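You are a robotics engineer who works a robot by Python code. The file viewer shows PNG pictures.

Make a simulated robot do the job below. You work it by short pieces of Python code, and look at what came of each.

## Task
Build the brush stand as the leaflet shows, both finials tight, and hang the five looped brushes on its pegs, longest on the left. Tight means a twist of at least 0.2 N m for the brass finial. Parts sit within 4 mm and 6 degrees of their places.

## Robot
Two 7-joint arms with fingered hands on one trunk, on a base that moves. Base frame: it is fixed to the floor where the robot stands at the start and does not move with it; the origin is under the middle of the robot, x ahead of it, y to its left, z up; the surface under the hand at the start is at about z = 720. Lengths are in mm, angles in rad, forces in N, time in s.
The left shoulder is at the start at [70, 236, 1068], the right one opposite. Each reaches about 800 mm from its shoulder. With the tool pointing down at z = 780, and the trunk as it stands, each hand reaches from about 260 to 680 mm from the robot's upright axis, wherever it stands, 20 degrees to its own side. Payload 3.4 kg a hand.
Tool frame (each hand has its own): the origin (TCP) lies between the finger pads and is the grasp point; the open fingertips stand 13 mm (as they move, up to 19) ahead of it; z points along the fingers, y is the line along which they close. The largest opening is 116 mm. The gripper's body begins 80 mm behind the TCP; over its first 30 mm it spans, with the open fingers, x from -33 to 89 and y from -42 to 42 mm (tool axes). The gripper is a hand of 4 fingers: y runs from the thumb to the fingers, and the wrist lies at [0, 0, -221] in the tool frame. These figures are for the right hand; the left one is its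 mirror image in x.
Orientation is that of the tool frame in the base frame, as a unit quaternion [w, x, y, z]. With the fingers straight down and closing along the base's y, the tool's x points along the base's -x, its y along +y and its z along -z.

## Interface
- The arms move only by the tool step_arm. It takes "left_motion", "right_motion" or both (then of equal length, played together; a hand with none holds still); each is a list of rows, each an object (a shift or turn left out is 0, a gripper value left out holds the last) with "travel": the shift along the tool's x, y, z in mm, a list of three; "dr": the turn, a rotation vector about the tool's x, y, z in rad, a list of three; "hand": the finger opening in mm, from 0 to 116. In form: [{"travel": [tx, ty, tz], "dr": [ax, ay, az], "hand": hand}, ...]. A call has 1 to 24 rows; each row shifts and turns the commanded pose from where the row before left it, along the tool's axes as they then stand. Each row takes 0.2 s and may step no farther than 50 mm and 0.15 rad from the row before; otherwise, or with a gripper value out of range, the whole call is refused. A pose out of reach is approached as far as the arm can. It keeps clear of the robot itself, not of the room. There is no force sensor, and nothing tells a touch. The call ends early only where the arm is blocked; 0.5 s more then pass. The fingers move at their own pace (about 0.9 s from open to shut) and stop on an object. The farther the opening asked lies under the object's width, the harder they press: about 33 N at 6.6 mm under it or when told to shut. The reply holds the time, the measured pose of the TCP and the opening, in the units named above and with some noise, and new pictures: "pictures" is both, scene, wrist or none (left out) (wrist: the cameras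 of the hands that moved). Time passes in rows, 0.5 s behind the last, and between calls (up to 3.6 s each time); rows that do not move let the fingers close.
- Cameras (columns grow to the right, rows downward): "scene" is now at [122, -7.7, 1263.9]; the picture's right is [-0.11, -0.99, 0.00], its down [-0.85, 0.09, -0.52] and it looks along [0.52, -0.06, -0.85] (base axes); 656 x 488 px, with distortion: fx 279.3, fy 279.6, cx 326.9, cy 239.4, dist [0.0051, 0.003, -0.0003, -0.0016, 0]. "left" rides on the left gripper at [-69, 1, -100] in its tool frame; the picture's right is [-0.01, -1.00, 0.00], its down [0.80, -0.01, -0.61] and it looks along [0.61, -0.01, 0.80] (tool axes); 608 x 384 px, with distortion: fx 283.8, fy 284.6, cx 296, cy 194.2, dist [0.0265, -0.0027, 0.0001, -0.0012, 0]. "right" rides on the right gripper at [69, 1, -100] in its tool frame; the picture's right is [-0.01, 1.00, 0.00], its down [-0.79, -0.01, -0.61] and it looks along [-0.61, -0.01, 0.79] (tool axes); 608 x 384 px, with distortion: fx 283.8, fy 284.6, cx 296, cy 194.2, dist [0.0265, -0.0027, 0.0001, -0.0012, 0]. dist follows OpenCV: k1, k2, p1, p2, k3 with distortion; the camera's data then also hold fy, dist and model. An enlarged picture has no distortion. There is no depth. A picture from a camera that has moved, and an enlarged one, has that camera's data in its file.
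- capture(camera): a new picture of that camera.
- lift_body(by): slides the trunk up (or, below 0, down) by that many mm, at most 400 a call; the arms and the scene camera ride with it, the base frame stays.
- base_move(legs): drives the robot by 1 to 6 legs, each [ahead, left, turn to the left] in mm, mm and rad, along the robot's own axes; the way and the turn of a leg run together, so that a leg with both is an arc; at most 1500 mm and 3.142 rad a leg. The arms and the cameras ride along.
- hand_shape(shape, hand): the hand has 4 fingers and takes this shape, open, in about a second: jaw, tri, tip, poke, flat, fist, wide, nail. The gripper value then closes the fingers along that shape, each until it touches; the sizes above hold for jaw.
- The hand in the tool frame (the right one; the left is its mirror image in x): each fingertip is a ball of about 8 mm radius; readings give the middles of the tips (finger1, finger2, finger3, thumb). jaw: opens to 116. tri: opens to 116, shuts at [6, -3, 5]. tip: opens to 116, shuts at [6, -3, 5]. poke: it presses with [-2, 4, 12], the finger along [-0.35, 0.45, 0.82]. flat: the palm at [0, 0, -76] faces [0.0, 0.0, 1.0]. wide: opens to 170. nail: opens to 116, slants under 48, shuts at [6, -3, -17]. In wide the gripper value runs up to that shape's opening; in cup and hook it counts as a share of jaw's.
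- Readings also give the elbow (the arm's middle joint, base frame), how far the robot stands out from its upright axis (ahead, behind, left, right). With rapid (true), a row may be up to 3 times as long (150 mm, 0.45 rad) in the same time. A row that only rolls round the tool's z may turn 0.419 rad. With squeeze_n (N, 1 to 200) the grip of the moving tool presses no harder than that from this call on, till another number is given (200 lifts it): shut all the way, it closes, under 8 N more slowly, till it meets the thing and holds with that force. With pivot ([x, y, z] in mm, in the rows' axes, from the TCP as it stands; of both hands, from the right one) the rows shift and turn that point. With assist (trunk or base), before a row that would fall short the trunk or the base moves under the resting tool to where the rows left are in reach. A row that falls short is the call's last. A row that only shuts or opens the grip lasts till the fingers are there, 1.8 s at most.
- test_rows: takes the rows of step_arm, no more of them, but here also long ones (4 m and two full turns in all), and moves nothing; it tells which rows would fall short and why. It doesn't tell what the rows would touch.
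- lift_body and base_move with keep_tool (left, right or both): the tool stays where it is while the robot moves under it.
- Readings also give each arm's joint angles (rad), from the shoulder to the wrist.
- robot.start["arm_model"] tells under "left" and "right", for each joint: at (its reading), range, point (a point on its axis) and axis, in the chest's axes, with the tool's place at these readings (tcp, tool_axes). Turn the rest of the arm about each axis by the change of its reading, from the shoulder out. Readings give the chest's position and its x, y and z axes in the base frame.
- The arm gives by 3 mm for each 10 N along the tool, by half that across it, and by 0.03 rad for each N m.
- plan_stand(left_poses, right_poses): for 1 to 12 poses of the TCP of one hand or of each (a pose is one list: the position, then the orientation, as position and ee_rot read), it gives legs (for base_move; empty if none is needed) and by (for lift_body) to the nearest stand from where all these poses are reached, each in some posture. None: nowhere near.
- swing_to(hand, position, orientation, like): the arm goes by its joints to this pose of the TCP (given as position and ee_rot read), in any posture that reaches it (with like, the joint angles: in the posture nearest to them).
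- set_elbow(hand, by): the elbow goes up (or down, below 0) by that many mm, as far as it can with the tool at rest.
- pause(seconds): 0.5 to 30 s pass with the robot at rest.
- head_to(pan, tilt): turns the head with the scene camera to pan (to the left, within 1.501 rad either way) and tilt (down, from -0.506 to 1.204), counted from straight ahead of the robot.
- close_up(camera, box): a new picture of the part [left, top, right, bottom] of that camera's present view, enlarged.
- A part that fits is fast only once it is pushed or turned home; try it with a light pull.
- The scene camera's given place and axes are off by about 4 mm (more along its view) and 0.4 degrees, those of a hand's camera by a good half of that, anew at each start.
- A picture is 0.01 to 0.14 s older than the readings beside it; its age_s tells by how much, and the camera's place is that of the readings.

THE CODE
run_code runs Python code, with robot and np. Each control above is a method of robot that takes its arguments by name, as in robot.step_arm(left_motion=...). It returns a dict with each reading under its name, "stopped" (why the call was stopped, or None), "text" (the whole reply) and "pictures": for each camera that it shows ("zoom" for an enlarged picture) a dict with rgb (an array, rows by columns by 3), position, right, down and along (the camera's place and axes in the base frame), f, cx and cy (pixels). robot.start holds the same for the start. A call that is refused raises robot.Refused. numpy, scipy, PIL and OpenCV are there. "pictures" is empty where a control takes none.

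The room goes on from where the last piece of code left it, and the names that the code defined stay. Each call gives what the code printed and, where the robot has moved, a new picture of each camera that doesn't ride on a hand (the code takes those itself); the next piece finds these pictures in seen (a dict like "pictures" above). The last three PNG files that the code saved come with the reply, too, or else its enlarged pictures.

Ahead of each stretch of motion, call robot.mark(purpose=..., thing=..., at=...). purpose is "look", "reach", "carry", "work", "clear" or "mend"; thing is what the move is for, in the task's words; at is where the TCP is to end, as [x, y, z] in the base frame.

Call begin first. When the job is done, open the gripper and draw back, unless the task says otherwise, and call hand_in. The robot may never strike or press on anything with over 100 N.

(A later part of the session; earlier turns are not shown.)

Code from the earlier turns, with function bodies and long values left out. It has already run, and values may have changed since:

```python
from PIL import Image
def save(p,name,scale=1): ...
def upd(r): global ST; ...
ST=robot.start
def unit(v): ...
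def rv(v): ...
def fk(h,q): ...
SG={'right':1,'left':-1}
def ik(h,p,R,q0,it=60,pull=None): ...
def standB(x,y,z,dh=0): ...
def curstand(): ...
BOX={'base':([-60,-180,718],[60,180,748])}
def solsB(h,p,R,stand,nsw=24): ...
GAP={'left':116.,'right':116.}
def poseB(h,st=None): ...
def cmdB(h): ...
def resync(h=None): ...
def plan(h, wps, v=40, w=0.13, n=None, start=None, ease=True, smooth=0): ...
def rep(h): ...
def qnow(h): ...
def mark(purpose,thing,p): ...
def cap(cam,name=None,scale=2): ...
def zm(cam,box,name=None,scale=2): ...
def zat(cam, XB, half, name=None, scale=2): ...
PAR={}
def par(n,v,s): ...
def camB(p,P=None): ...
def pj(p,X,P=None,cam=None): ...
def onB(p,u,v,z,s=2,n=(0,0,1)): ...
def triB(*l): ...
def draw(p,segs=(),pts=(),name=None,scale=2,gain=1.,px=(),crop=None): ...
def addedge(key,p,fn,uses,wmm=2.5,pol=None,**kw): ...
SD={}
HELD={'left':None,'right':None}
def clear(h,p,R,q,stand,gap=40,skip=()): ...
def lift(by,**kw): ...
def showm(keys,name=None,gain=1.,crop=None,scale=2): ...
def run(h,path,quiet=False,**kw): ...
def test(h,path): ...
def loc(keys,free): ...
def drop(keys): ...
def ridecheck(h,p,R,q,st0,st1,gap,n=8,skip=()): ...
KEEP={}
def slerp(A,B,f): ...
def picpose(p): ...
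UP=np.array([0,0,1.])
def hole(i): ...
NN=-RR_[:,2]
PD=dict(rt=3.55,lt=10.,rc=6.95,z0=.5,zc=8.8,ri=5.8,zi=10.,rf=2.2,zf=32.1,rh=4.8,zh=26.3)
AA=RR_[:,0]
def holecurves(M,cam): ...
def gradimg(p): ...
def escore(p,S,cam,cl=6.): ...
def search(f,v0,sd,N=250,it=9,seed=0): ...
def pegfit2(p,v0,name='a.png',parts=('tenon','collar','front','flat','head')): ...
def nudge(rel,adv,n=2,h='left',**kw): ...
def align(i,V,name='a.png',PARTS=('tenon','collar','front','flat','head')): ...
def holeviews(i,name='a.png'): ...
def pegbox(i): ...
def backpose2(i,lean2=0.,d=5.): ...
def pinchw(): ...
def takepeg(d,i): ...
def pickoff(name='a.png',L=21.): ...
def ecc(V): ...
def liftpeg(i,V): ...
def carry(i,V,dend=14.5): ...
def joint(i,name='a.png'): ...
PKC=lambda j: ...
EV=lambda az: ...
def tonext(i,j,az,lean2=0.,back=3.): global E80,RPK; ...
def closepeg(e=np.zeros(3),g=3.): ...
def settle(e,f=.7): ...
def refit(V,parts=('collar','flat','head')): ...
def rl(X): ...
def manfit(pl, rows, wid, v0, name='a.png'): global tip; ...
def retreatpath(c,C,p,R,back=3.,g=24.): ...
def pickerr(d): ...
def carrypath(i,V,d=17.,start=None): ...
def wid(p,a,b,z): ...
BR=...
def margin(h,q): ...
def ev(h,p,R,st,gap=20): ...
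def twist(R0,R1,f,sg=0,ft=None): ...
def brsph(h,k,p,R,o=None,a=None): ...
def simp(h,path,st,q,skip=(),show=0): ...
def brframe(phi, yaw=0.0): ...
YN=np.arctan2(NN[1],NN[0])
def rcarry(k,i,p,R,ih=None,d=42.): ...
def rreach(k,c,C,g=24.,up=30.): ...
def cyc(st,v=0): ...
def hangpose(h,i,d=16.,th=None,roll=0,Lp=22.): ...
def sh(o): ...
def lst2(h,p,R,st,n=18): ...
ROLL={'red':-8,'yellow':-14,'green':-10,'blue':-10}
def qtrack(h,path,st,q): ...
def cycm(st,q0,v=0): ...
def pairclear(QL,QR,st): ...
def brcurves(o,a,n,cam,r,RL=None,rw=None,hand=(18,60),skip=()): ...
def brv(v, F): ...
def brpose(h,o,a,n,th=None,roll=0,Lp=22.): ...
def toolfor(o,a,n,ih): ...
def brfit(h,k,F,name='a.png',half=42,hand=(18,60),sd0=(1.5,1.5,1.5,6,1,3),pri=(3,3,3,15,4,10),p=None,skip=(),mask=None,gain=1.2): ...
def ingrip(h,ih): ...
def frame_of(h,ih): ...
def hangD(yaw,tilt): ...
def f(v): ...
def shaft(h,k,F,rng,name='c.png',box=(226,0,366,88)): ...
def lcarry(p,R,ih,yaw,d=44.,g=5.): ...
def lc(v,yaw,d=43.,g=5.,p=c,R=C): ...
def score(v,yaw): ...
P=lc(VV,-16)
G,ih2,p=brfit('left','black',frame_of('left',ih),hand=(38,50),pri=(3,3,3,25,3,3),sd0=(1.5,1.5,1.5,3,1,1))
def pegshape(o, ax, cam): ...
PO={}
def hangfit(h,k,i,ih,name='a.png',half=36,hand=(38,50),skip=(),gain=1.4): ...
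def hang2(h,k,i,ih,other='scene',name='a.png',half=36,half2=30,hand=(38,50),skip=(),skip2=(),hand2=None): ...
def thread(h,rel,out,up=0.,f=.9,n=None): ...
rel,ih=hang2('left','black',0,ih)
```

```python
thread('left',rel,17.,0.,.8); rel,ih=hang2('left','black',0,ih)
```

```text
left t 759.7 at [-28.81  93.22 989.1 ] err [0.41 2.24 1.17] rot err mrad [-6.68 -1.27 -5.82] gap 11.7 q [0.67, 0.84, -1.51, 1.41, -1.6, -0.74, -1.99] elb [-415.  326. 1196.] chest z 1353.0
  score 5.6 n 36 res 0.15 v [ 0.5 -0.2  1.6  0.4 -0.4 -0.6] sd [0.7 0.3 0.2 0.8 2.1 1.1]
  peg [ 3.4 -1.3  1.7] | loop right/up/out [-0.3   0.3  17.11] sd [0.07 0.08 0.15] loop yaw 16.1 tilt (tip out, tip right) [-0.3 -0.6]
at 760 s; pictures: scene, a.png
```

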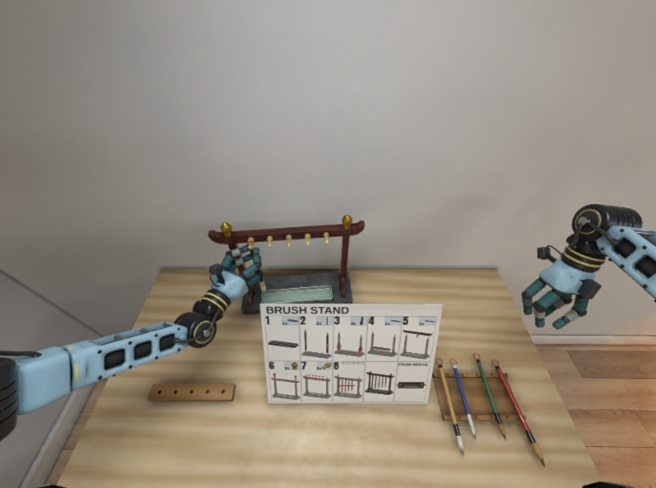

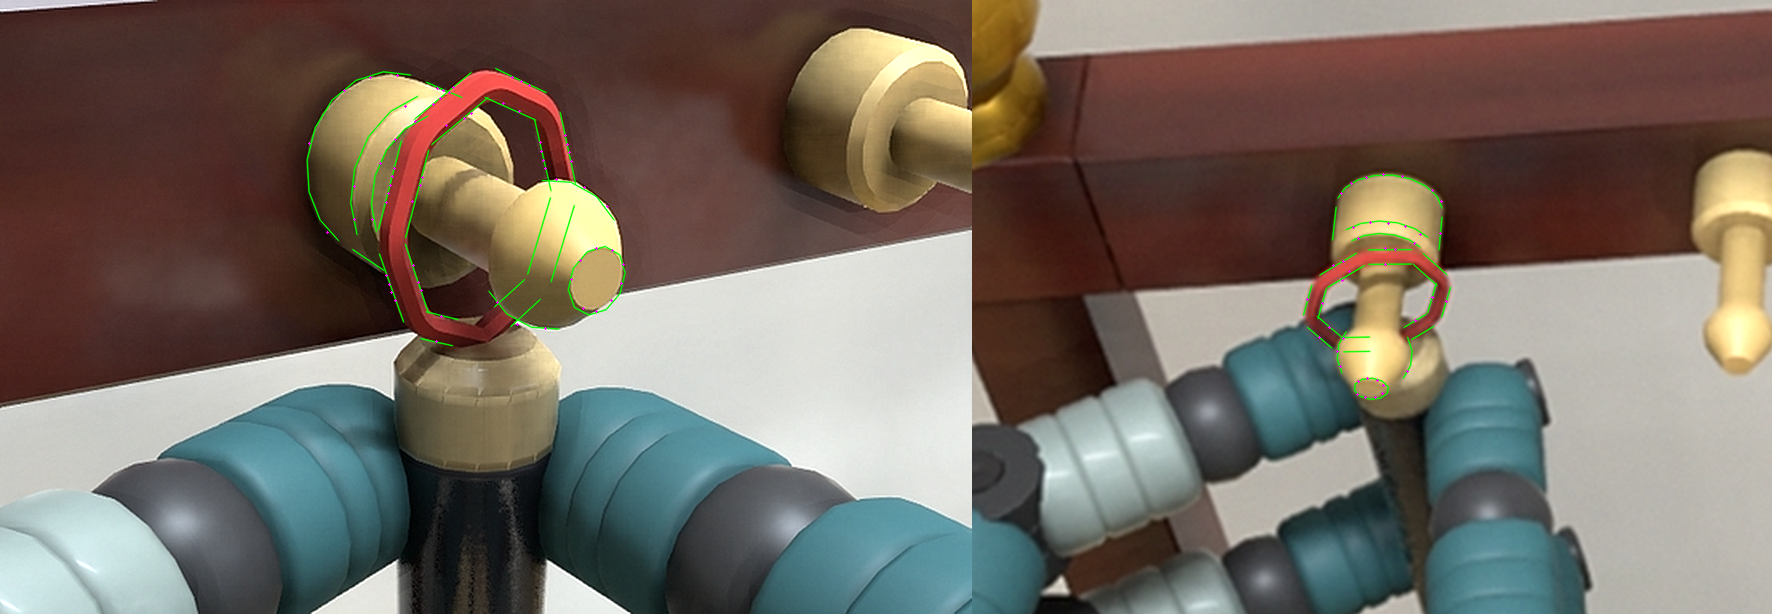

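```python
c,C=cmdB('left'); d=-UP*4.4+AA*.2
run('left',[[c+d*.6,C,5.],[c+d,C,5.]]); rel,ih=hang2('left','black',0,ih,name='b.png')
assert -5.5<rel[1]<-2.5
mark('clear','black brush',c+d-C[:,2]*40); run('left',[[c+d,C,23.]]*2); HELD['left']=None
pz=zat('left',hole(0)-NN*18-UP*15,50,'a.png'); print(ST['left_fingertips'])
```

```text
left t 760.6 at [-30.56  92.93 985.2 ] err [-1.36  2.15  1.67] rot err mrad [-6.29  0.07 -2.81] gap 11.7 q [0.66, 0.83, -1.52, 1.4, -1.61, -0.75, -1.98] elb [-412.  322. 1193.] chest z 1353.0
  score 5.9 n 28 res 0.17 v [-0.5  0.   2.2  0.6 -0.8  0.3] sd [0.6 0.3 0.2 1.3 2.3 0.8]
  peg [ 1.6 -1.5  1.9] | loop right/up/out [-0.41 -3.22 17.67] sd [0.08 0.08 0.14] loop yaw 16.1 tilt (tip out, tip right) [-0.3 -1. ]
left t 762.1 at [-30.55  93.03 985.2 ] err [-1.35  2.25  1.67] rot err mrad [-6.29  0.07 -2.81] gap 20.7 q [0.66, 0.83, -1.52, 1.4, -1.61, -0.74, -1.98] elb [-412.  322. 1193.] chest z 1353.0
[[-19.1, 19.1, 5.4], [18.9, 18.7, 4.8], [19.0, -19.0, 5.8], [-18.2, -19.2, 4.4]]
at 762 s; pictures: scene, b.png, a.png
```

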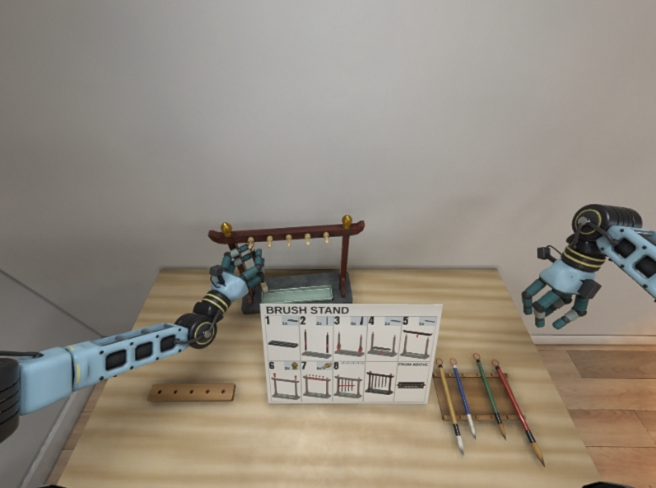

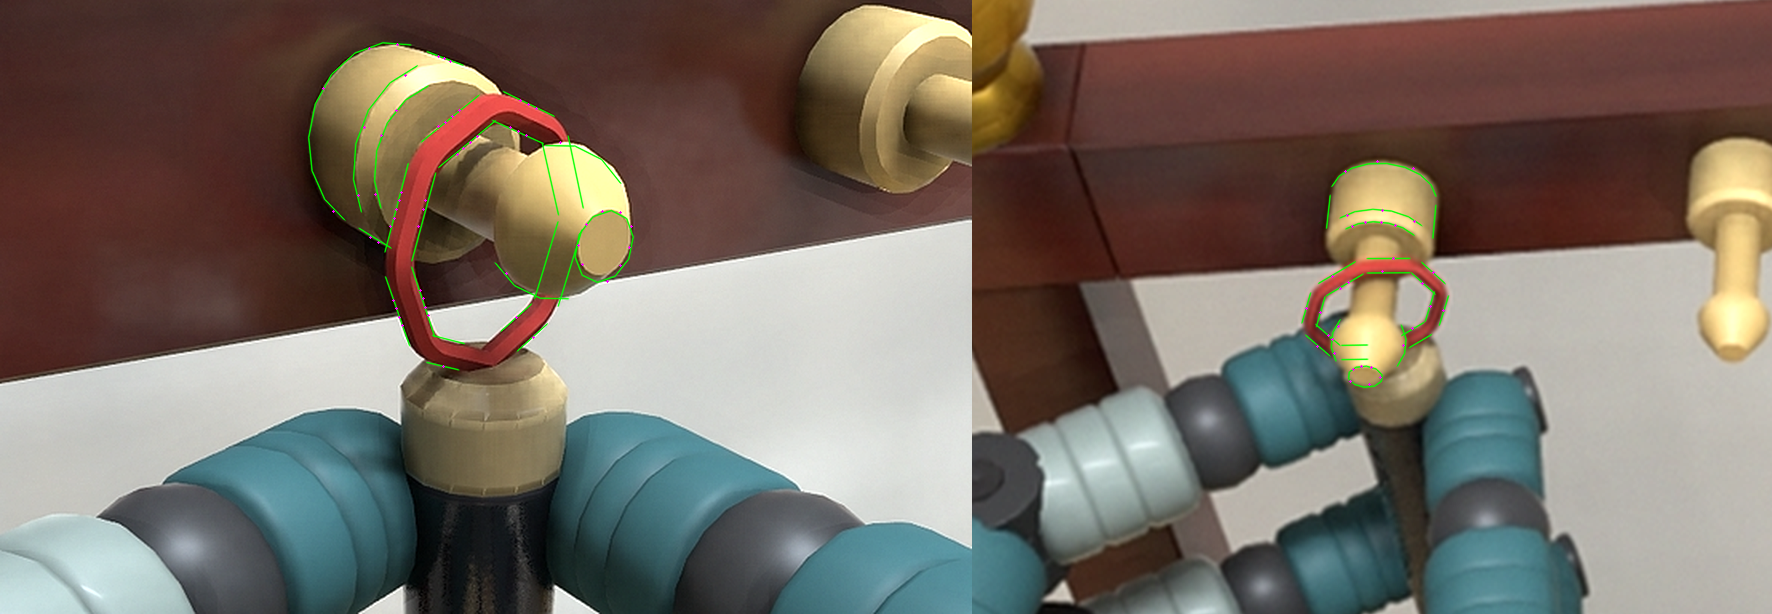

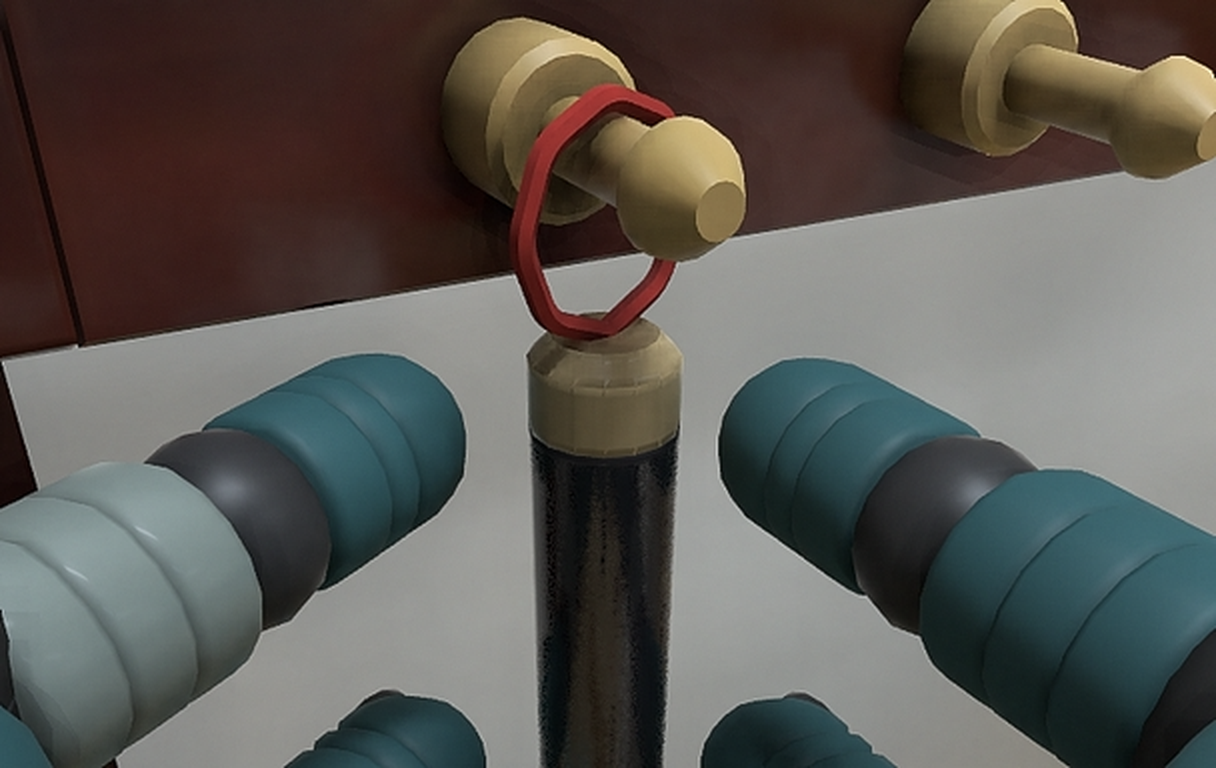

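```python
def brbox(i,k): X=hole(i)-NN*17; BOX['br%d'%i]=(X-[9,9,BR[k]['L']+6],X+[9,9,-6])
brbox(0,'black')
c,C=cmdB('left'); Rp=rv([0,0,np.radians(-9)])@C; pp=np.array([-105,185,1018.])
PA=plan('left',[(c-C[:,2]*38,C,23.),(pp,Rp,23.)],v=30,smooth=1); st=curstand(); QA=simp('left',PA,st,qnow('left'))
print(np.degrees(np.arctan2(Rp[1,2],Rp[0,2])))
q=QA[-1]
for z in np.linspace(st[0][2],1170,7):
    s=standB(*st[0][:2],z); q,ok=ik('left',pp-s[0],Rp,q); print(round(z),ok,q.round(2),min(clear('left',pp,Rp,q,s,23).values()))
S2=standB(*st[0][:2],1170); print(ridecheck('right',*poseB('right'),qnow('right'),st,S2,24))
```

```text
left 6 ok True margin 0.88 maxstep 0.12 {'postL': (19, 'hand', 0), 'rail4': (8, 'hand', 0), 'peg0': (12, 'hand', 0), 'br0': (2, 'hand', 0)} end [ 0.7   1.22 -1.64  1.58 -1.98 -0.84 -1.59]
-32.09305845841849
1353 True [ 0.7   1.22 -1.64  1.58 -1.98 -0.84 -1.59] (60, 'hand')
1322 True [ 0.73  1.3  -1.62  1.7  -1.96 -0.78 -1.6 ] (60, 'hand')
1292 True [ 0.77  1.38 -1.6   1.8  -1.95 -0.72 -1.6 ] (60, 'hand')
1262 True [ 0.81  1.45 -1.57  1.89 -1.93 -0.66 -1.6 ] (60, 'hand')
1231 True [ 0.84  1.53 -1.54  1.98 -1.92 -0.6  -1.58] (60, 'hand')
1200 True [ 0.88  1.59 -1.51  2.05 -1.9  -0.53 -1.55] (60, 'hand')
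1170 True [ 0.92  1.65 -1.47  2.11 -1.9  -0.47 -1.51] (60, 'hand')
{}
at 762 s; pictures: none, as the robot has not moved
```

```python
Rp=rv([0,0,np.radians(-16)])@C
PA=[[c-C[:,2]*8,C,23.]]+plan('left',[(c-C[:,2]*40,C,23.),(pp,Rp,23.)],v=30,smooth=1,start=(c-C[:,2]*8,C),ease=False); QA=simp('left',PA,st,qnow('left'))
mark('clear','black brush',pp); run('left',PA)
b=BR['red']; pk,Rk=brpose('right',b['o'],b['a'],b['n'],roll=ROLL['red'])
mark('reach','red brush',pk); lift(1170-curstand()[0][2],keep_tool='left')
cap('left','a.png'); cap('right','b.png');
```

```text
left 6 ok True margin 0.69 maxstep 0.18 {'postL': (19, 'hand', 0), 'rail3': (20, 'hand', 0), 'rail4': (4, 'hand', 0), 'peg1': (21, 'hand', 0), 'peg0': (13, 'hand', 0), 'br0': (0, 'hand', 0)} end [ 0.78  1.2  -1.71  1.49 -2.17 -0.89 -1.39]
left t 764.3 at [-104.79  188.02 1015.9 ] err [ 0.21  3.02 -2.1 ] rot err mrad [-2.    1.76  1.2 ] gap 22.2 q [0.76, 1.2, -1.69, 1.48, -2.19, -0.89, -1.37] elb [-460.  382. 1260.] chest z 1353.0
left t 767.8 at [-105.27  187.47 1017.1 ] err [0. 0. 0.] rot err mrad [0. 0. 0.] gap 22.2 q [1.06, 1.64, -1.57, 2.02, -2.32, -0.52, -1.09] elb [-535.  412. 1162.] chest z 1168.8
right t 767.8 at [-211.08 -568.63  820.1 ] err [0. 0. 0.] rot err mrad [0. 0. 0.] gap 21.9 q [0.77, 1.1, -0.86, 1.2, -1.73, 1.78, -1.57] elb [-432. -569. 1077.] chest z 1168.8
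at 768 s; pictures: scene, a.png, b.png
```

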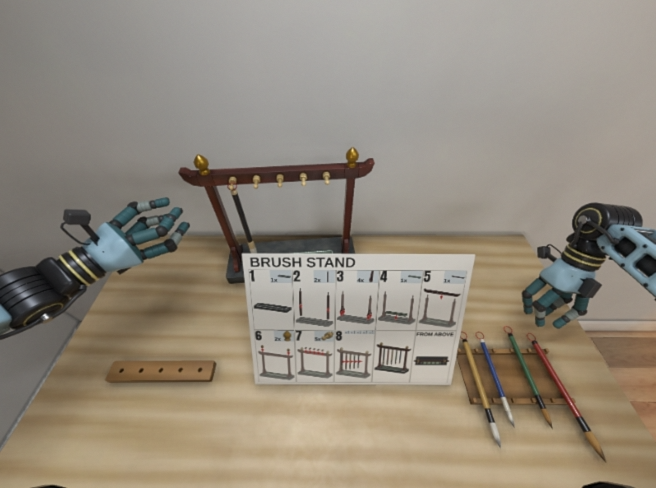

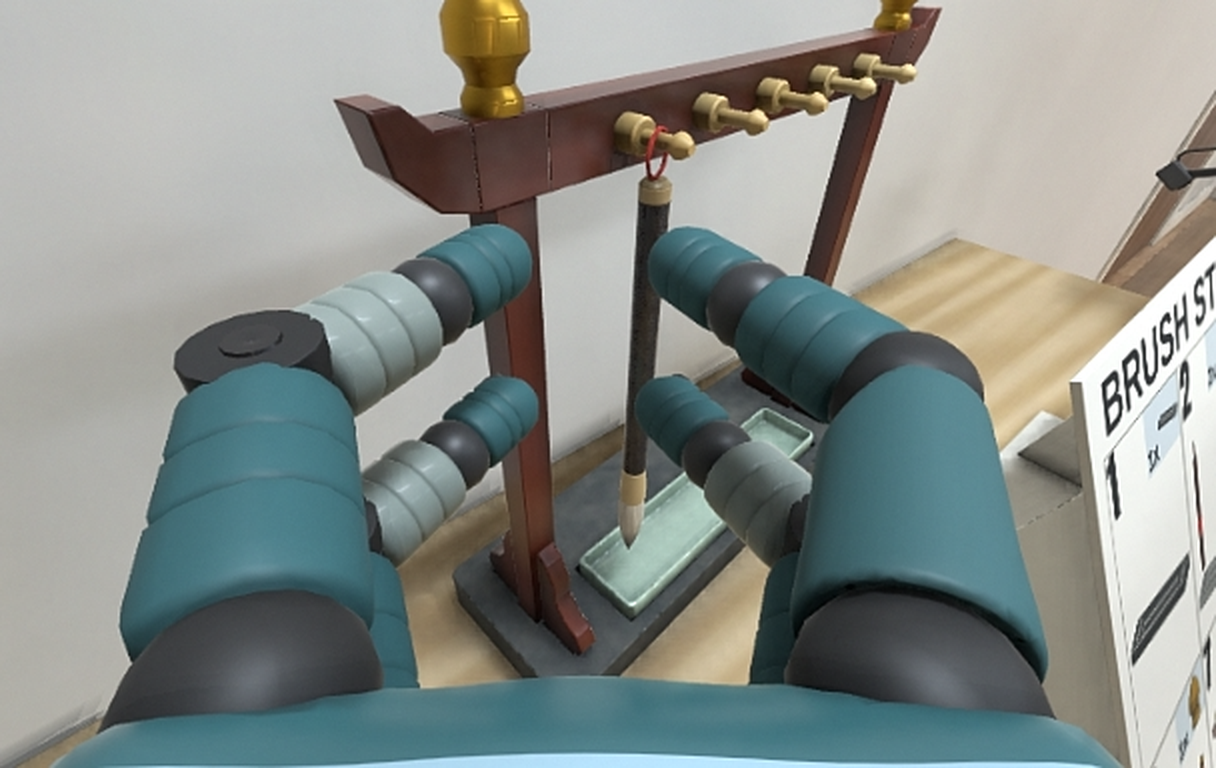

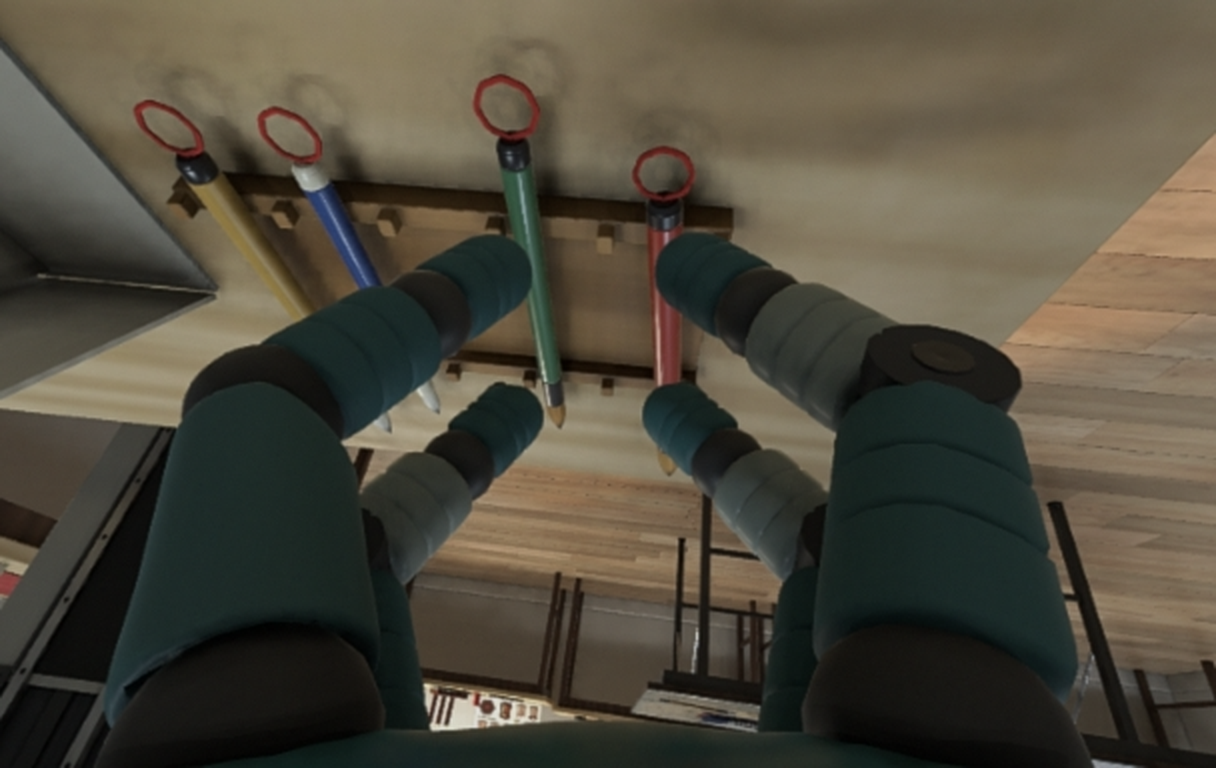

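```python
def ballfit(h,name='a.png'):
    p=zm(h,[196,95,396,250]); t,T=picpose(p); cam=camB(p); tips=np.array(ST[h+'_fingertips']); sx=SG[h]; g=np.abs(tips[:,1]).mean()
    def cv(v):
        S=[]
        for x in (19*sx,-19*sx):
            for sy in (-1,1):
                X=t+T@(np.array([x,sy*(g+(v[3] if x*sx>0 else v[4])),5])+v[:3]+[0,0 if x*sx>0 else v[5],0]); d=unit(cam[0]-X); e1=-sy*T[:,1]; e1=unit(e1-d*(e1@d)); e2=T[:,2]+sx*T[:,0]*.5; e2=e2-d*(e2@d); e2=unit(e2-e1*(e2@e1))
                a=np.radians(np.linspace(-35,85 if x*sx>0 else 40,8)); Y=X+8*(np.outer(np.cos(a),e1)+np.outer(np.sin(a),e2)); S+=list(zip(Y[:-1],Y[1:]))
        return S
    v,s=max((search(lambda v:escore(p,cv(v),cam,12.),np.zeros(6),[1.2,1,1.2,.6,.6,.4],N=200,it=9,seed=j) for j in range(2)),key=lambda x:x[1]); par('bl',np.zeros(6),[3,3,3,.5,.5,.5]); PAR['bl']=v.copy()
    for w in (.5,.3): addedge('bl',p,lambda P:cv(P['bl']),['bl'],w,thr=2,step=4); loc(['bl'],['bl'])
    showm(['bl'],name,1.8,scale=1.6); drop(['bl']); print(h,'ball line at',(np.array([19*sx,0,5])+PAR['bl'][:3]).round(2),PAR['bl'][3:].round(2),SD['bl'][:3].round(2),tips.tolist())
ballfit('right','a.png'); ballfit('left','b.png')
```

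```text
right ball line at [15.21 -1.62  7.4 ] [ 0.59  0.28 -0.38] [0.27 0.06 0.47] [[18.3, 20.1, 4.5], [-19.1, 19.4, 5.1], [-19.1, -19.1, 5.1], [18.1, -20.3, 5.4]]
left ball line at [-17.28  -0.7    8.66] [0.34 0.28 0.57] [0.26 0.05 0.49] [[-19.1, 19.1, 5.4], [18.4, 19.9, 4.1], [19.0, -19.0, 5.8], [-18.8, -19.6, 5.6]]
at 768 s; pictures: a.png, b.png
```

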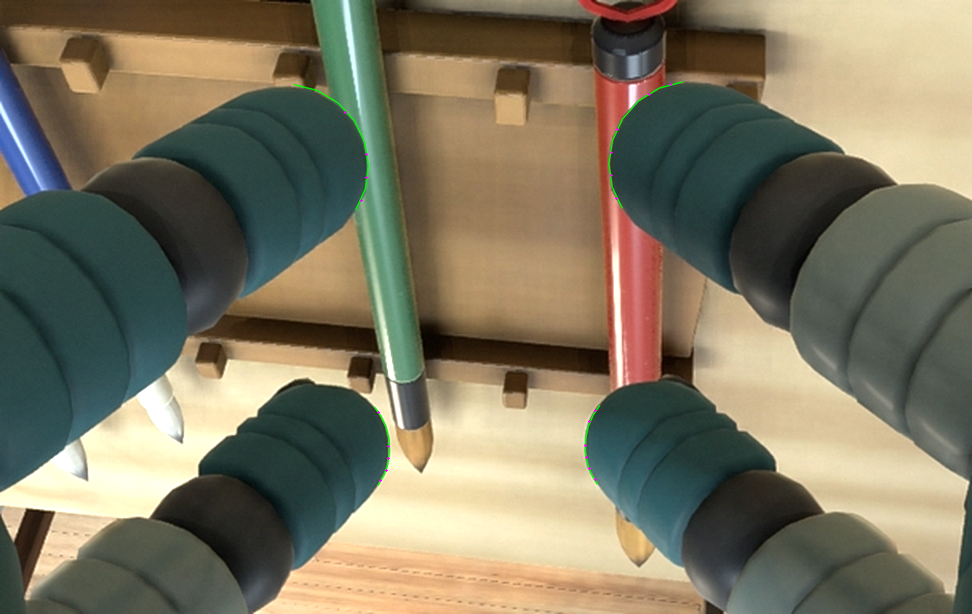

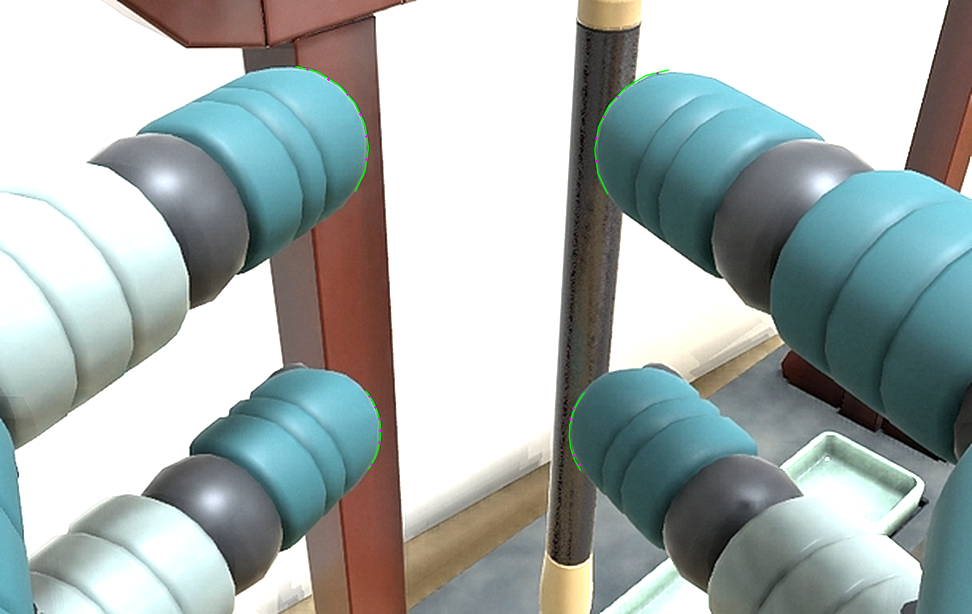

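```python
PPR=np.array([15.9,-1.6,4.7]); st=curstand(); THB=38; ROLL={'red':-6,'yellow':-14,'green':-8,'blue':-8}
b=BR['red']; pk,Rk=brpose('right',b['o'],b['a'],b['n'],roll=ROLL['red'],Lp=21.)
HELD['right']=None; P1=plan('right',[(pk+[4,0,45],slerp(cmdB('right')[1],Rk,.8),24.),(pk+[0,0,14],Rk,24.),(pk,Rk,24.)],v=30)
Q1=simp('right',P1,st,qnow('right'),('table','rest'))
HELD['right']=brsph('right','red',pk,Rk); P2=rcarry('red',1,pk,Rk,d=16.); Q2=simp('right',P2,st,Q1[-1],('table','rest'),3); HELD['right']=None
test('right',P1+P2)
for q in solsB('right',*poseB('right'),st,36):
    if q[5]>0 and q[2]<0: print(q.round(2),(st[0]+st[1]@fk('right',q)[2][3]).round())
```

```text
right 5 ok True margin 0.09 maxstep 0.14 {} end [ 0.79  0.89 -1.03  0.86 -1.91  1.87 -1.8 ]
right 25 ok True margin 0.0 maxstep 0.2 {'rail3': (1, 'held', 24), 'peg3': (22, 'held', 21), 'peg2': (9, 'held', 22), 'peg1': (-10, 'held', 24), 'peg0': (18, 'hand', 24), 'br0': (21, 'hand', 24)} end [ 1.17 -0.1  -1.27  1.39 -2.86  1.42 -0.44]
[[ 0.81  0.94 -1.01  0.95 -1.89  1.92 -1.76]
 [ 0.73  1.23 -0.84  1.46 -1.7   1.81 -1.51]
 [ 0.68  1.46 -0.72  1.82 -1.59  1.52 -1.32]
 [ 0.68  1.57 -0.68  2.08 -1.69  1.19 -1.12]
 [ 0.7   1.46 -0.67  2.27 -2.08  1.06 -0.81]
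 [ 0.78  1.01 -0.79  2.29 -2.53  1.29 -0.67]
 [ 0.92  0.56 -1.    2.15 -2.77  1.53 -0.58]
 [ 1.07  0.19 -1.21  1.85 -2.86  1.58 -0.45]
 [ 1.17 -0.1  -1.27  1.39 -2.86  1.42 -0.44]]
every row is in reach
[ 0.58  0.98 -0.49  1.2  -1.97  1.92 -1.61] [-434. -556. 1045.]
[ 0.51  0.88 -0.29  1.2  -2.13  2.   -1.65] [-432. -543. 1025.]
[-1.15  2.46 -0.01  1.2  -0.38  1.13 -1.93] [-339. -509. 1231.]
[ 1.77  1.06 -2.41  1.2  -1.06  1.38 -1.64] [-394. -567. 1178.]
[ 1.6   1.13 -2.11  1.2  -1.22  1.46 -1.6 ] [-406. -574. 1158.]
[ 1.36  1.17 -1.76  1.2  -1.37  1.55 -1.57] [-415. -577. 1136.]
[ 1.1   1.17 -1.37  1.2  -1.51  1.65 -1.56] [-423. -577. 1113.]
[ 0.86  1.13 -1.02  1.2  -1.66  1.74 -1.56] [-429. -574. 1090.]
[ 0.69  1.06 -0.72  1.2  -1.81  1.83 -1.58] [-433. -566. 1067.]
at 768 s; pictures: scene
```

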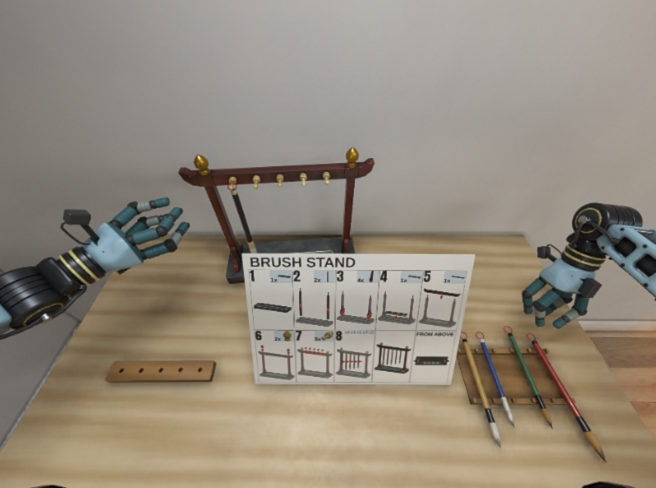

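```python
upd(robot.set_elbow(hand='right',by=55)); resync('right'); rep('right')
P1=plan('right',[(pk+[4,0,48],slerp(cmdB('right')[1],Rk,.8),24.),(pk+[1,0,14],Rk,24.)],v=30)
Q1=simp('right',P1+[[pk,Rk,24.]],curstand(),qnow('right'),('table','rest'))
HELD['right']=brsph('right','red',pk,Rk); Q2=simp('right',rcarry('red',1,pk,Rk,d=16.),curstand(),Q1[-1],('table','rest')); HELD['right']=None
run('right',P1,squeeze_n=20)
G,ih,p=brfit('right','red',(b['o'],b['a'],b['n']),hand=(20,70),pri=(4,4,4,10,3,2),sd0=(2,2,2,3,1,1),gain=1.4); ingrip('right',ih); print(G[0],picpose(p)[0],ST['right_fingertips']); cap('right','b.png');
```

```text
right t 769.1 at [-211.19 -568.72  819.7 ] err [0. 0. 0.] rot err mrad [0. 0. 0.] gap 21.9 q [1.28, 1.17, -1.64, 1.2, -1.41, 1.57, -1.58] elb [-420. -578. 1130.] chest z 1171.0
right 6 ok True margin 0.29 maxstep 0.11 {} end [ 1.13  0.92 -1.75  0.84 -1.45  1.67 -1.79]
right 25 ok True margin 0.22 maxstep 0.2 {'rail3': (1, 'held', 24), 'peg3': (22, 'held', 21), 'peg2': (9, 'held', 22), 'peg1': (-10, 'held', 24), 'peg0': (18, 'hand', 24), 'br0': (21, 'hand', 24)} end [ 1.45 -0.06 -1.56  1.4  -2.58  1.31 -0.2 ]
right t 770.7 at [-260.67 -585.49  766.1 ] err [-2.02 -1.09 -1.32] rot err mrad [ 6.2  -3.16  0.19] gap 21.9 q [1.15, 0.98, -1.73, 0.93, -1.46, 1.69, -1.76] elb [-384. -545. 1094.] chest z 1171.0
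  score 8.9 n 68 res 0.14 v [-0.5 -0.6  0.3  0.2  0.  -0.6] sd [0.5 0.  0.4 0.6 0.1 0.6]
  pinch at 24.0 from the loop, axis 14.2 beyond the tips, side 0.6; pitch 38.2 roll -6.5 yaw 0.0
[-227.52 -580.35  738.19] [-260.86 -587.41  765.37] [[18.3, 20.1, 4.5], [-19.1, 19.4, 5.1], [-19.1, -19.1, 5.1], [18.1, -20.3, 5.4]]
at 771 s; pictures: scene, a.png, b.png
```

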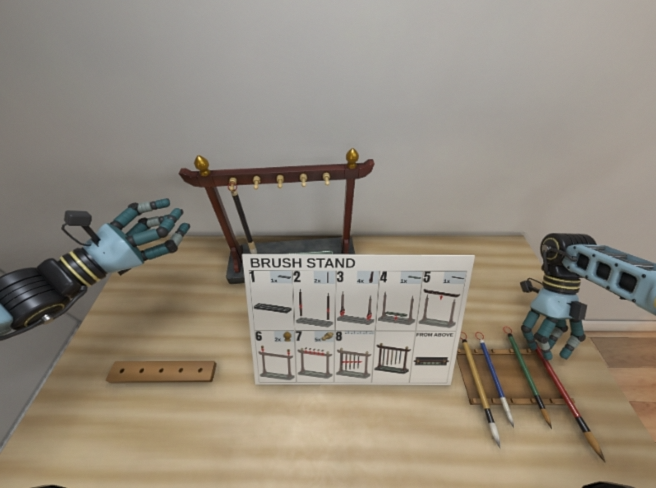

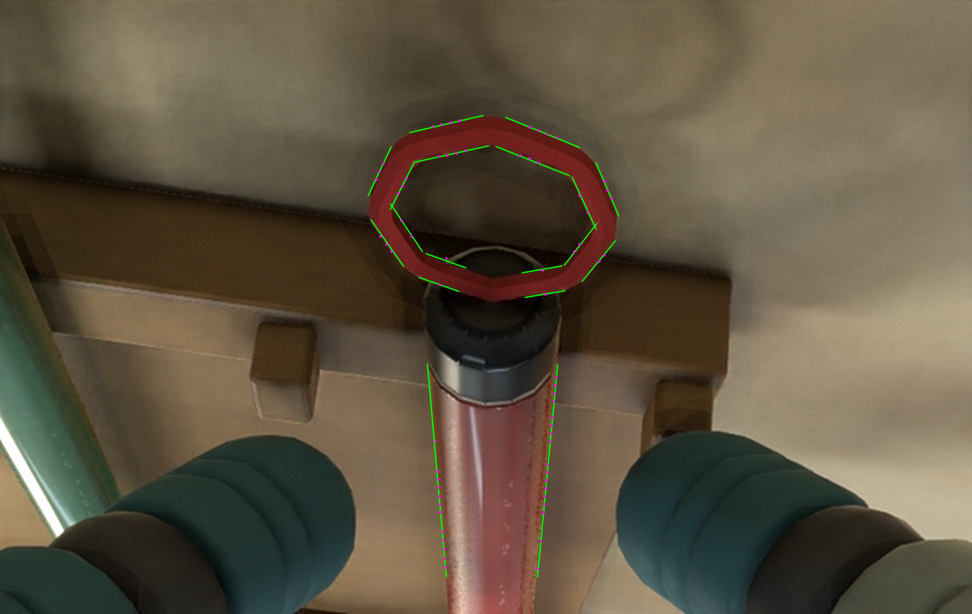

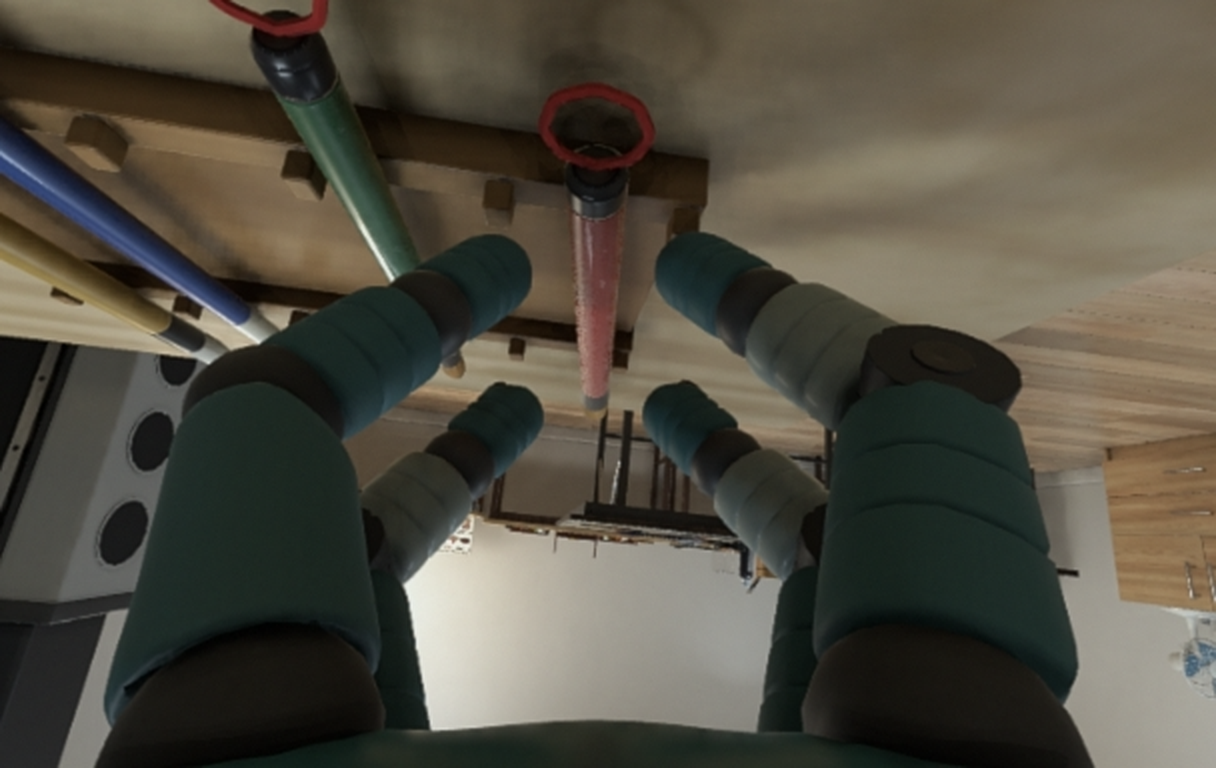

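```python
pn=zat('right',np.array([-250,-570,735.]),55,'a.png'); KEEP['restN']=pn
R0=KEEP['restR']; R2=KEEP['rest2']; save(R2,'b.png',2)
for nm,u in (('post tops restR',[(97,428),(295,444),(497,456),(702,472),(912,485),(1127,497)]),):
    for z in (738,741): print(nm,z,[onB(R0,*x,z).round(1)[:2].tolist() for x in u])
```

```text
post tops restR 738 [[-256.0, -401.1], [-256.9, -440.9], [-256.8, -480.8], [-257.5, -520.6], [-257.6, -560.5], [-257.3, -600.5]]
post tops restR 741 [[-253.9, -401.8], [-254.7, -441.3], [-254.6, -480.8], [-255.4, -520.3], [-255.4, -559.8], [-255.1, -599.4]]
at 771 s; pictures: a.png, b.png
```

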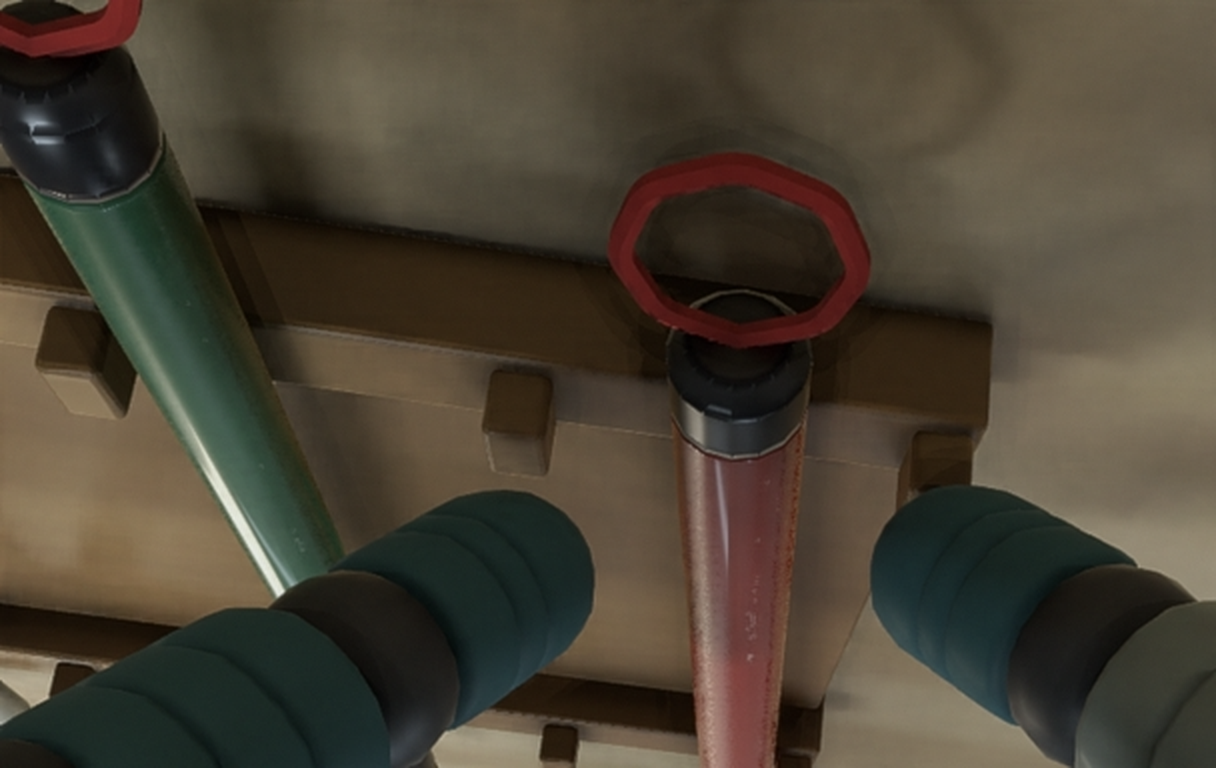

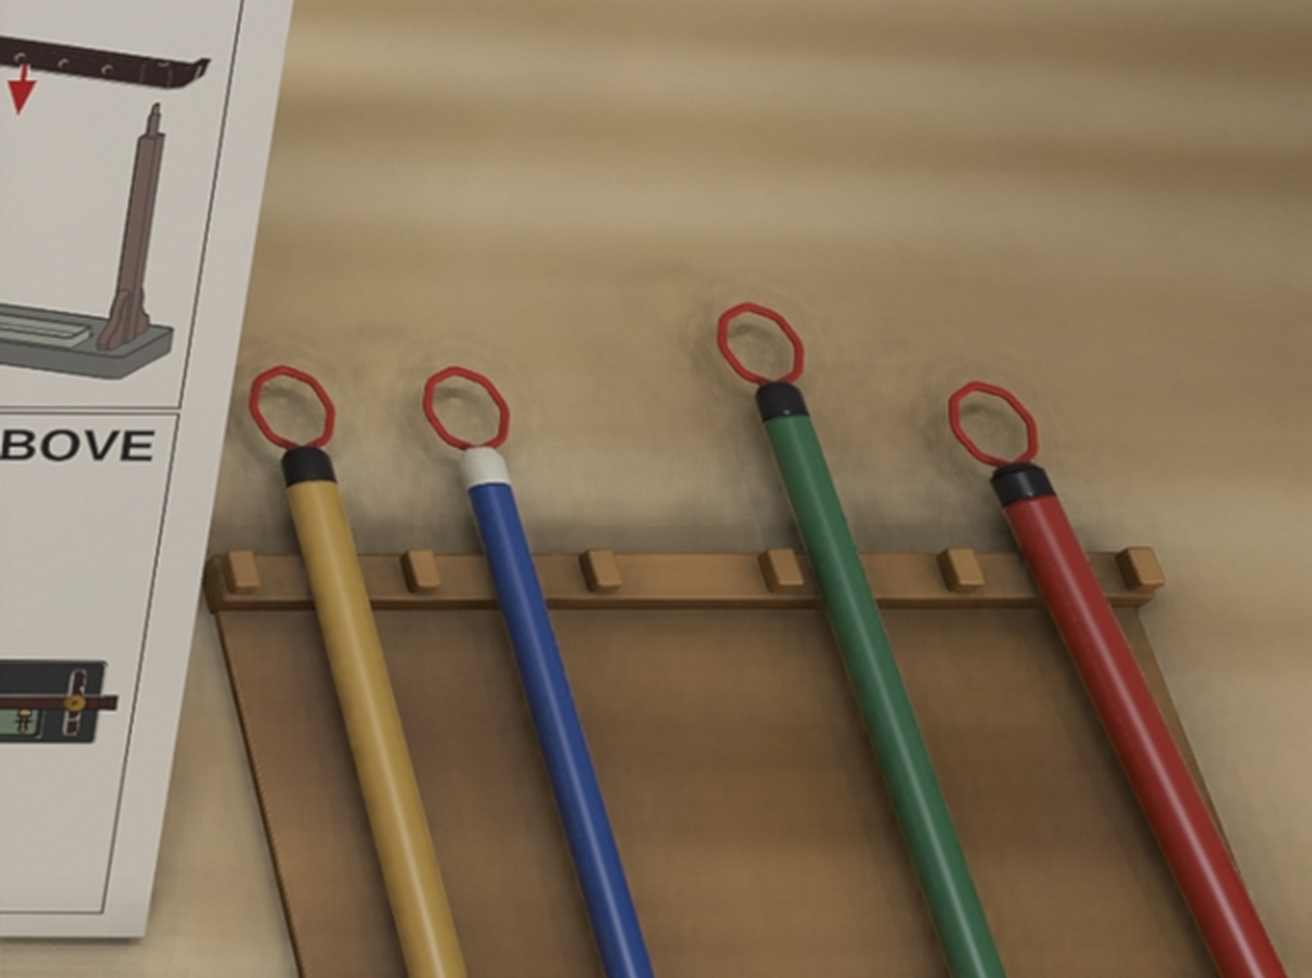

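```python
print('post top',triB((pn,517,453),(R2,965,566)),triB((pn,88,395),(R2,786,567)))
print('bar top edges',onB(pn,600,378,731.5),onB(pn,620,427,731.5),onB(pn,988,427,731.5),'foot',onB(pn,990,325,719))
print('scene bar',onB(R2,700,555,731.5),onB(R2,700,597,731.5),'floor edge',onB(R2,700,608,722))
print('post top corners',onB(pn,483,432,738.5),onB(pn,549,436,738.5),onB(pn,491,470,738.5),onB(pn,547,474,738.5))
```

```text
post top (array([-257.27, -561.8 ,  738.79]), [0.43, 0.43]) (array([-257.39, -522.03,  738.86]), [0.53, 0.53])
bar top edges [-254.76 -569.08  731.5 ] [-262.57 -571.01  731.5 ] [-253.68 -606.04  731.5 ] foot [-255.36 -606.06  719.  ]
scene bar [-252.5  -506.96  731.5 ] [-261.22 -503.91  731.5 ] floor edge [-260.99 -507.74  722.  ]
post top corners [-255.33 -559.11  738.5 ] [-254.43 -565.27  738.5 ] [-262.03 -559.23  738.5 ] [-261.31 -564.74  738.5 ]
at 771 s; pictures: none, as the robot has not moved
```

```python
BOX['rest']=(np.array([-382,-607,718.]),np.array([-252,-396,723.])); BOX['bar']=(np.array([-261.5,-607,718.]),np.array([-252.5,-396,732.]))
for j in range(6): BOX['stub%d'%j]=(np.array([-261,-404.5-40*j,732.]),np.array([-254,-398.5-40*j,739.]))
def rcarry(k,i,p,R,ih,d=43.,g=0.,up=8.):
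    b=BR[k]; tp=lambda o,a,n:toolfor(o,a,n,ih)+(g,); y=min(b['o'][1],-450); H=hole(i)
    W=[(p+[0,-2,42],R,g),tp(np.array([-170,.6*y+.4*-470,905.]),*brframe(32)),tp(np.array([-88,-435,1040.]),*brframe(78)),tp(np.array([-56,-300,1046+up]),*brframe(90,YN*.6)),tp(H-NN*60+AA*45+UP*(8+up),-UP,-NN),tp(H-NN*(d+8)+UP*1,-UP,-NN),tp(H-NN*d,-UP,-NN)]
    return plan('right',W,v=40,w=.12,smooth=2,start=(p,R))
def ihof(k,p,R): b=BR[k]; return R.T@(b['o']-p),R.T@np.c_[b['a'],b['n'],np.cross(b['a'],b['n'])]
st=curstand()
for th in (44,48,52):
    pk,Rk=brpose('right',b['o'],b['a'],b['n'],th,ROLL['red'],49.); HELD['right']=None; print(th,pk.round())
    Q1=simp('right',plan('right',[(pk+[0,0,16],Rk,22.),(pk,Rk,22.)],v=20),st,qnow('right'),('stub0','stub1','stub2','stub3'))
    HELD['right']=brsph('right','red',pk,Rk); P2=rcarry('red',1,pk,Rk,ihof('red',pk,Rk)); Q2=simp('right',P2[1:],st,Q1[-1],('table','rest','bar')+tuple('stub%d'%j for j in range(6))); HELD['right']=None
```

```text
44 [-286. -587.  755.]
right 4 ok True margin 0.25 maxstep 0.04 {'table': (10, 'hand', 3), 'rest': (5, 'hand', 3), 'bar': (5, 'hand', 3), 'stub4': (7, 'hand', 0), 'stub5': (3, 'hand', 0)} end [ 1.1   0.92 -1.76  0.84 -1.46  1.74 -1.79]
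right 25 ok True margin 0.22 maxstep 0.24 {'leaf': (7, 'hand', 24), 'peg3': (23, 'held', 21), 'peg2': (17, 'held', 22), 'peg1': (1, 'held', 24)} end [ 1.43 -0.05 -1.58  1.45 -2.5   1.36 -0.19]
48 [-285. -587.  755.]
right 4 ok True margin 0.2 maxstep 0.07 {'table': (10, 'hand', 3), 'rest': (5, 'hand', 3), 'bar': (5, 'hand', 3), 'stub4': (7, 'hand', 0), 'stub5': (3, 'hand', 0)} end [ 1.09  0.82 -1.78  0.69 -1.46  1.8  -1.86]
right 25 ok True margin 0.16 maxstep 0.29 {'leaf': (16, 'hand', 24), 'peg3': (23, 'held', 21), 'peg2': (17, 'held', 22), 'peg1': (1, 'held', 24)} end [ 1.47 -0.06 -1.57  1.4  -2.39  1.35 -0.23]
52 [-283. -587.  756.]
right 4 ok True margin 0.14 maxstep 0.16 {'table': (10, 'hand', 3), 'rest': (5, 'hand', 3), 'bar': (5, 'hand', 3), 'stub4': (6, 'hand', 3), 'stub5': (1, 'hand', 3)} end [ 1.06  0.68 -1.8   0.45 -1.47  1.86 -1.96]
right 25 ok True margin 0.1 maxstep 0.4 {'leaf': (24, 'hand', 24), 'peg3': (23, 'held', 21), 'peg2': (17, 'held', 22), 'peg1': (1, 'held', 24)} end [ 1.5  -0.08 -1.57  1.35 -2.28  1.35 -0.27]
at 771 s; pictures: none, as the robot has not moved
```

```python
THK={'red':47}; LPK={'red':49.}
pk,Rk=brpose('right',b['o'],b['a'],b['n'],47,ROLL['red'],49.); c,C=cmdB('right'); ERR=poseB('right')[0]-c
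P=plan('right',[((c+pk+[0,0,14])/2+[0,0,7],slerp(C,Rk,.5),22.),(pk+[1,1,19],Rk,22.),(pk+[1,1,12],Rk,22.)],v=14,w=.06,smooth=1); simp('right',P,st,qnow('right'),('table',))
mark('reach','red brush',pk); run('right',P)
def brfitR(k,G,name='a.png',**kw):
    p=zm('right',[176,0,416,152]); G,ih,p=brfit('right',k,G,name,p=p,gain=1.4,**kw); return G,ih,p
G,ih,p=brfitR('red',G,hand=(20,44),pri=(4,4,4,10,1,1),sd0=(2,2,2,3,.5,.5)); ingrip('right',ih); print(G[0],picpose(p)[0],ST['right_fingertips']); cap('right','b.png');
```

```text
right 5 ok True margin 0.19 maxstep 0.05 {'rest': (17, 'hand', 4), 'bar': (12, 'hand', 4), 'stub4': (10, 'hand', 0), 'stub5': (6, 'hand', 0)} end [ 1.12  0.88 -1.77  0.8  -1.47  1.8  -1.81]
right t 772.1 at [-283.79 -585.81  765.6 ] err [ 0.15  0.08 -1.48] rot err mrad [-0.85 -4.23 -3.3 ] gap 20.7 q [1.12, 0.9, -1.76, 0.82, -1.47, 1.8, -1.8] elb [-373. -534. 1083.] chest z 1171.0
  score 7.5 n 52 res 0.16 v [-0.6  0.9  1.4 -0.4 -0.   0.2] sd [0.3 0.  0.3 0.6 0.1 0.6]
  pinch at 49.4 from the loop, axis 11.8 beyond the tips, side 1.6; pitch 47.0 roll -5.8 yaw 0.2
[-228.09 -579.41  739.57] [-284.57 -587.39  765.71] [[19.3, 18.9, 5.0], [-19.1, 19.4, 5.1], [-19.1, -19.2, 5.5], [17.7, -18.3, 5.1]]
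at 772 s; pictures: scene, a.png, b.png
```

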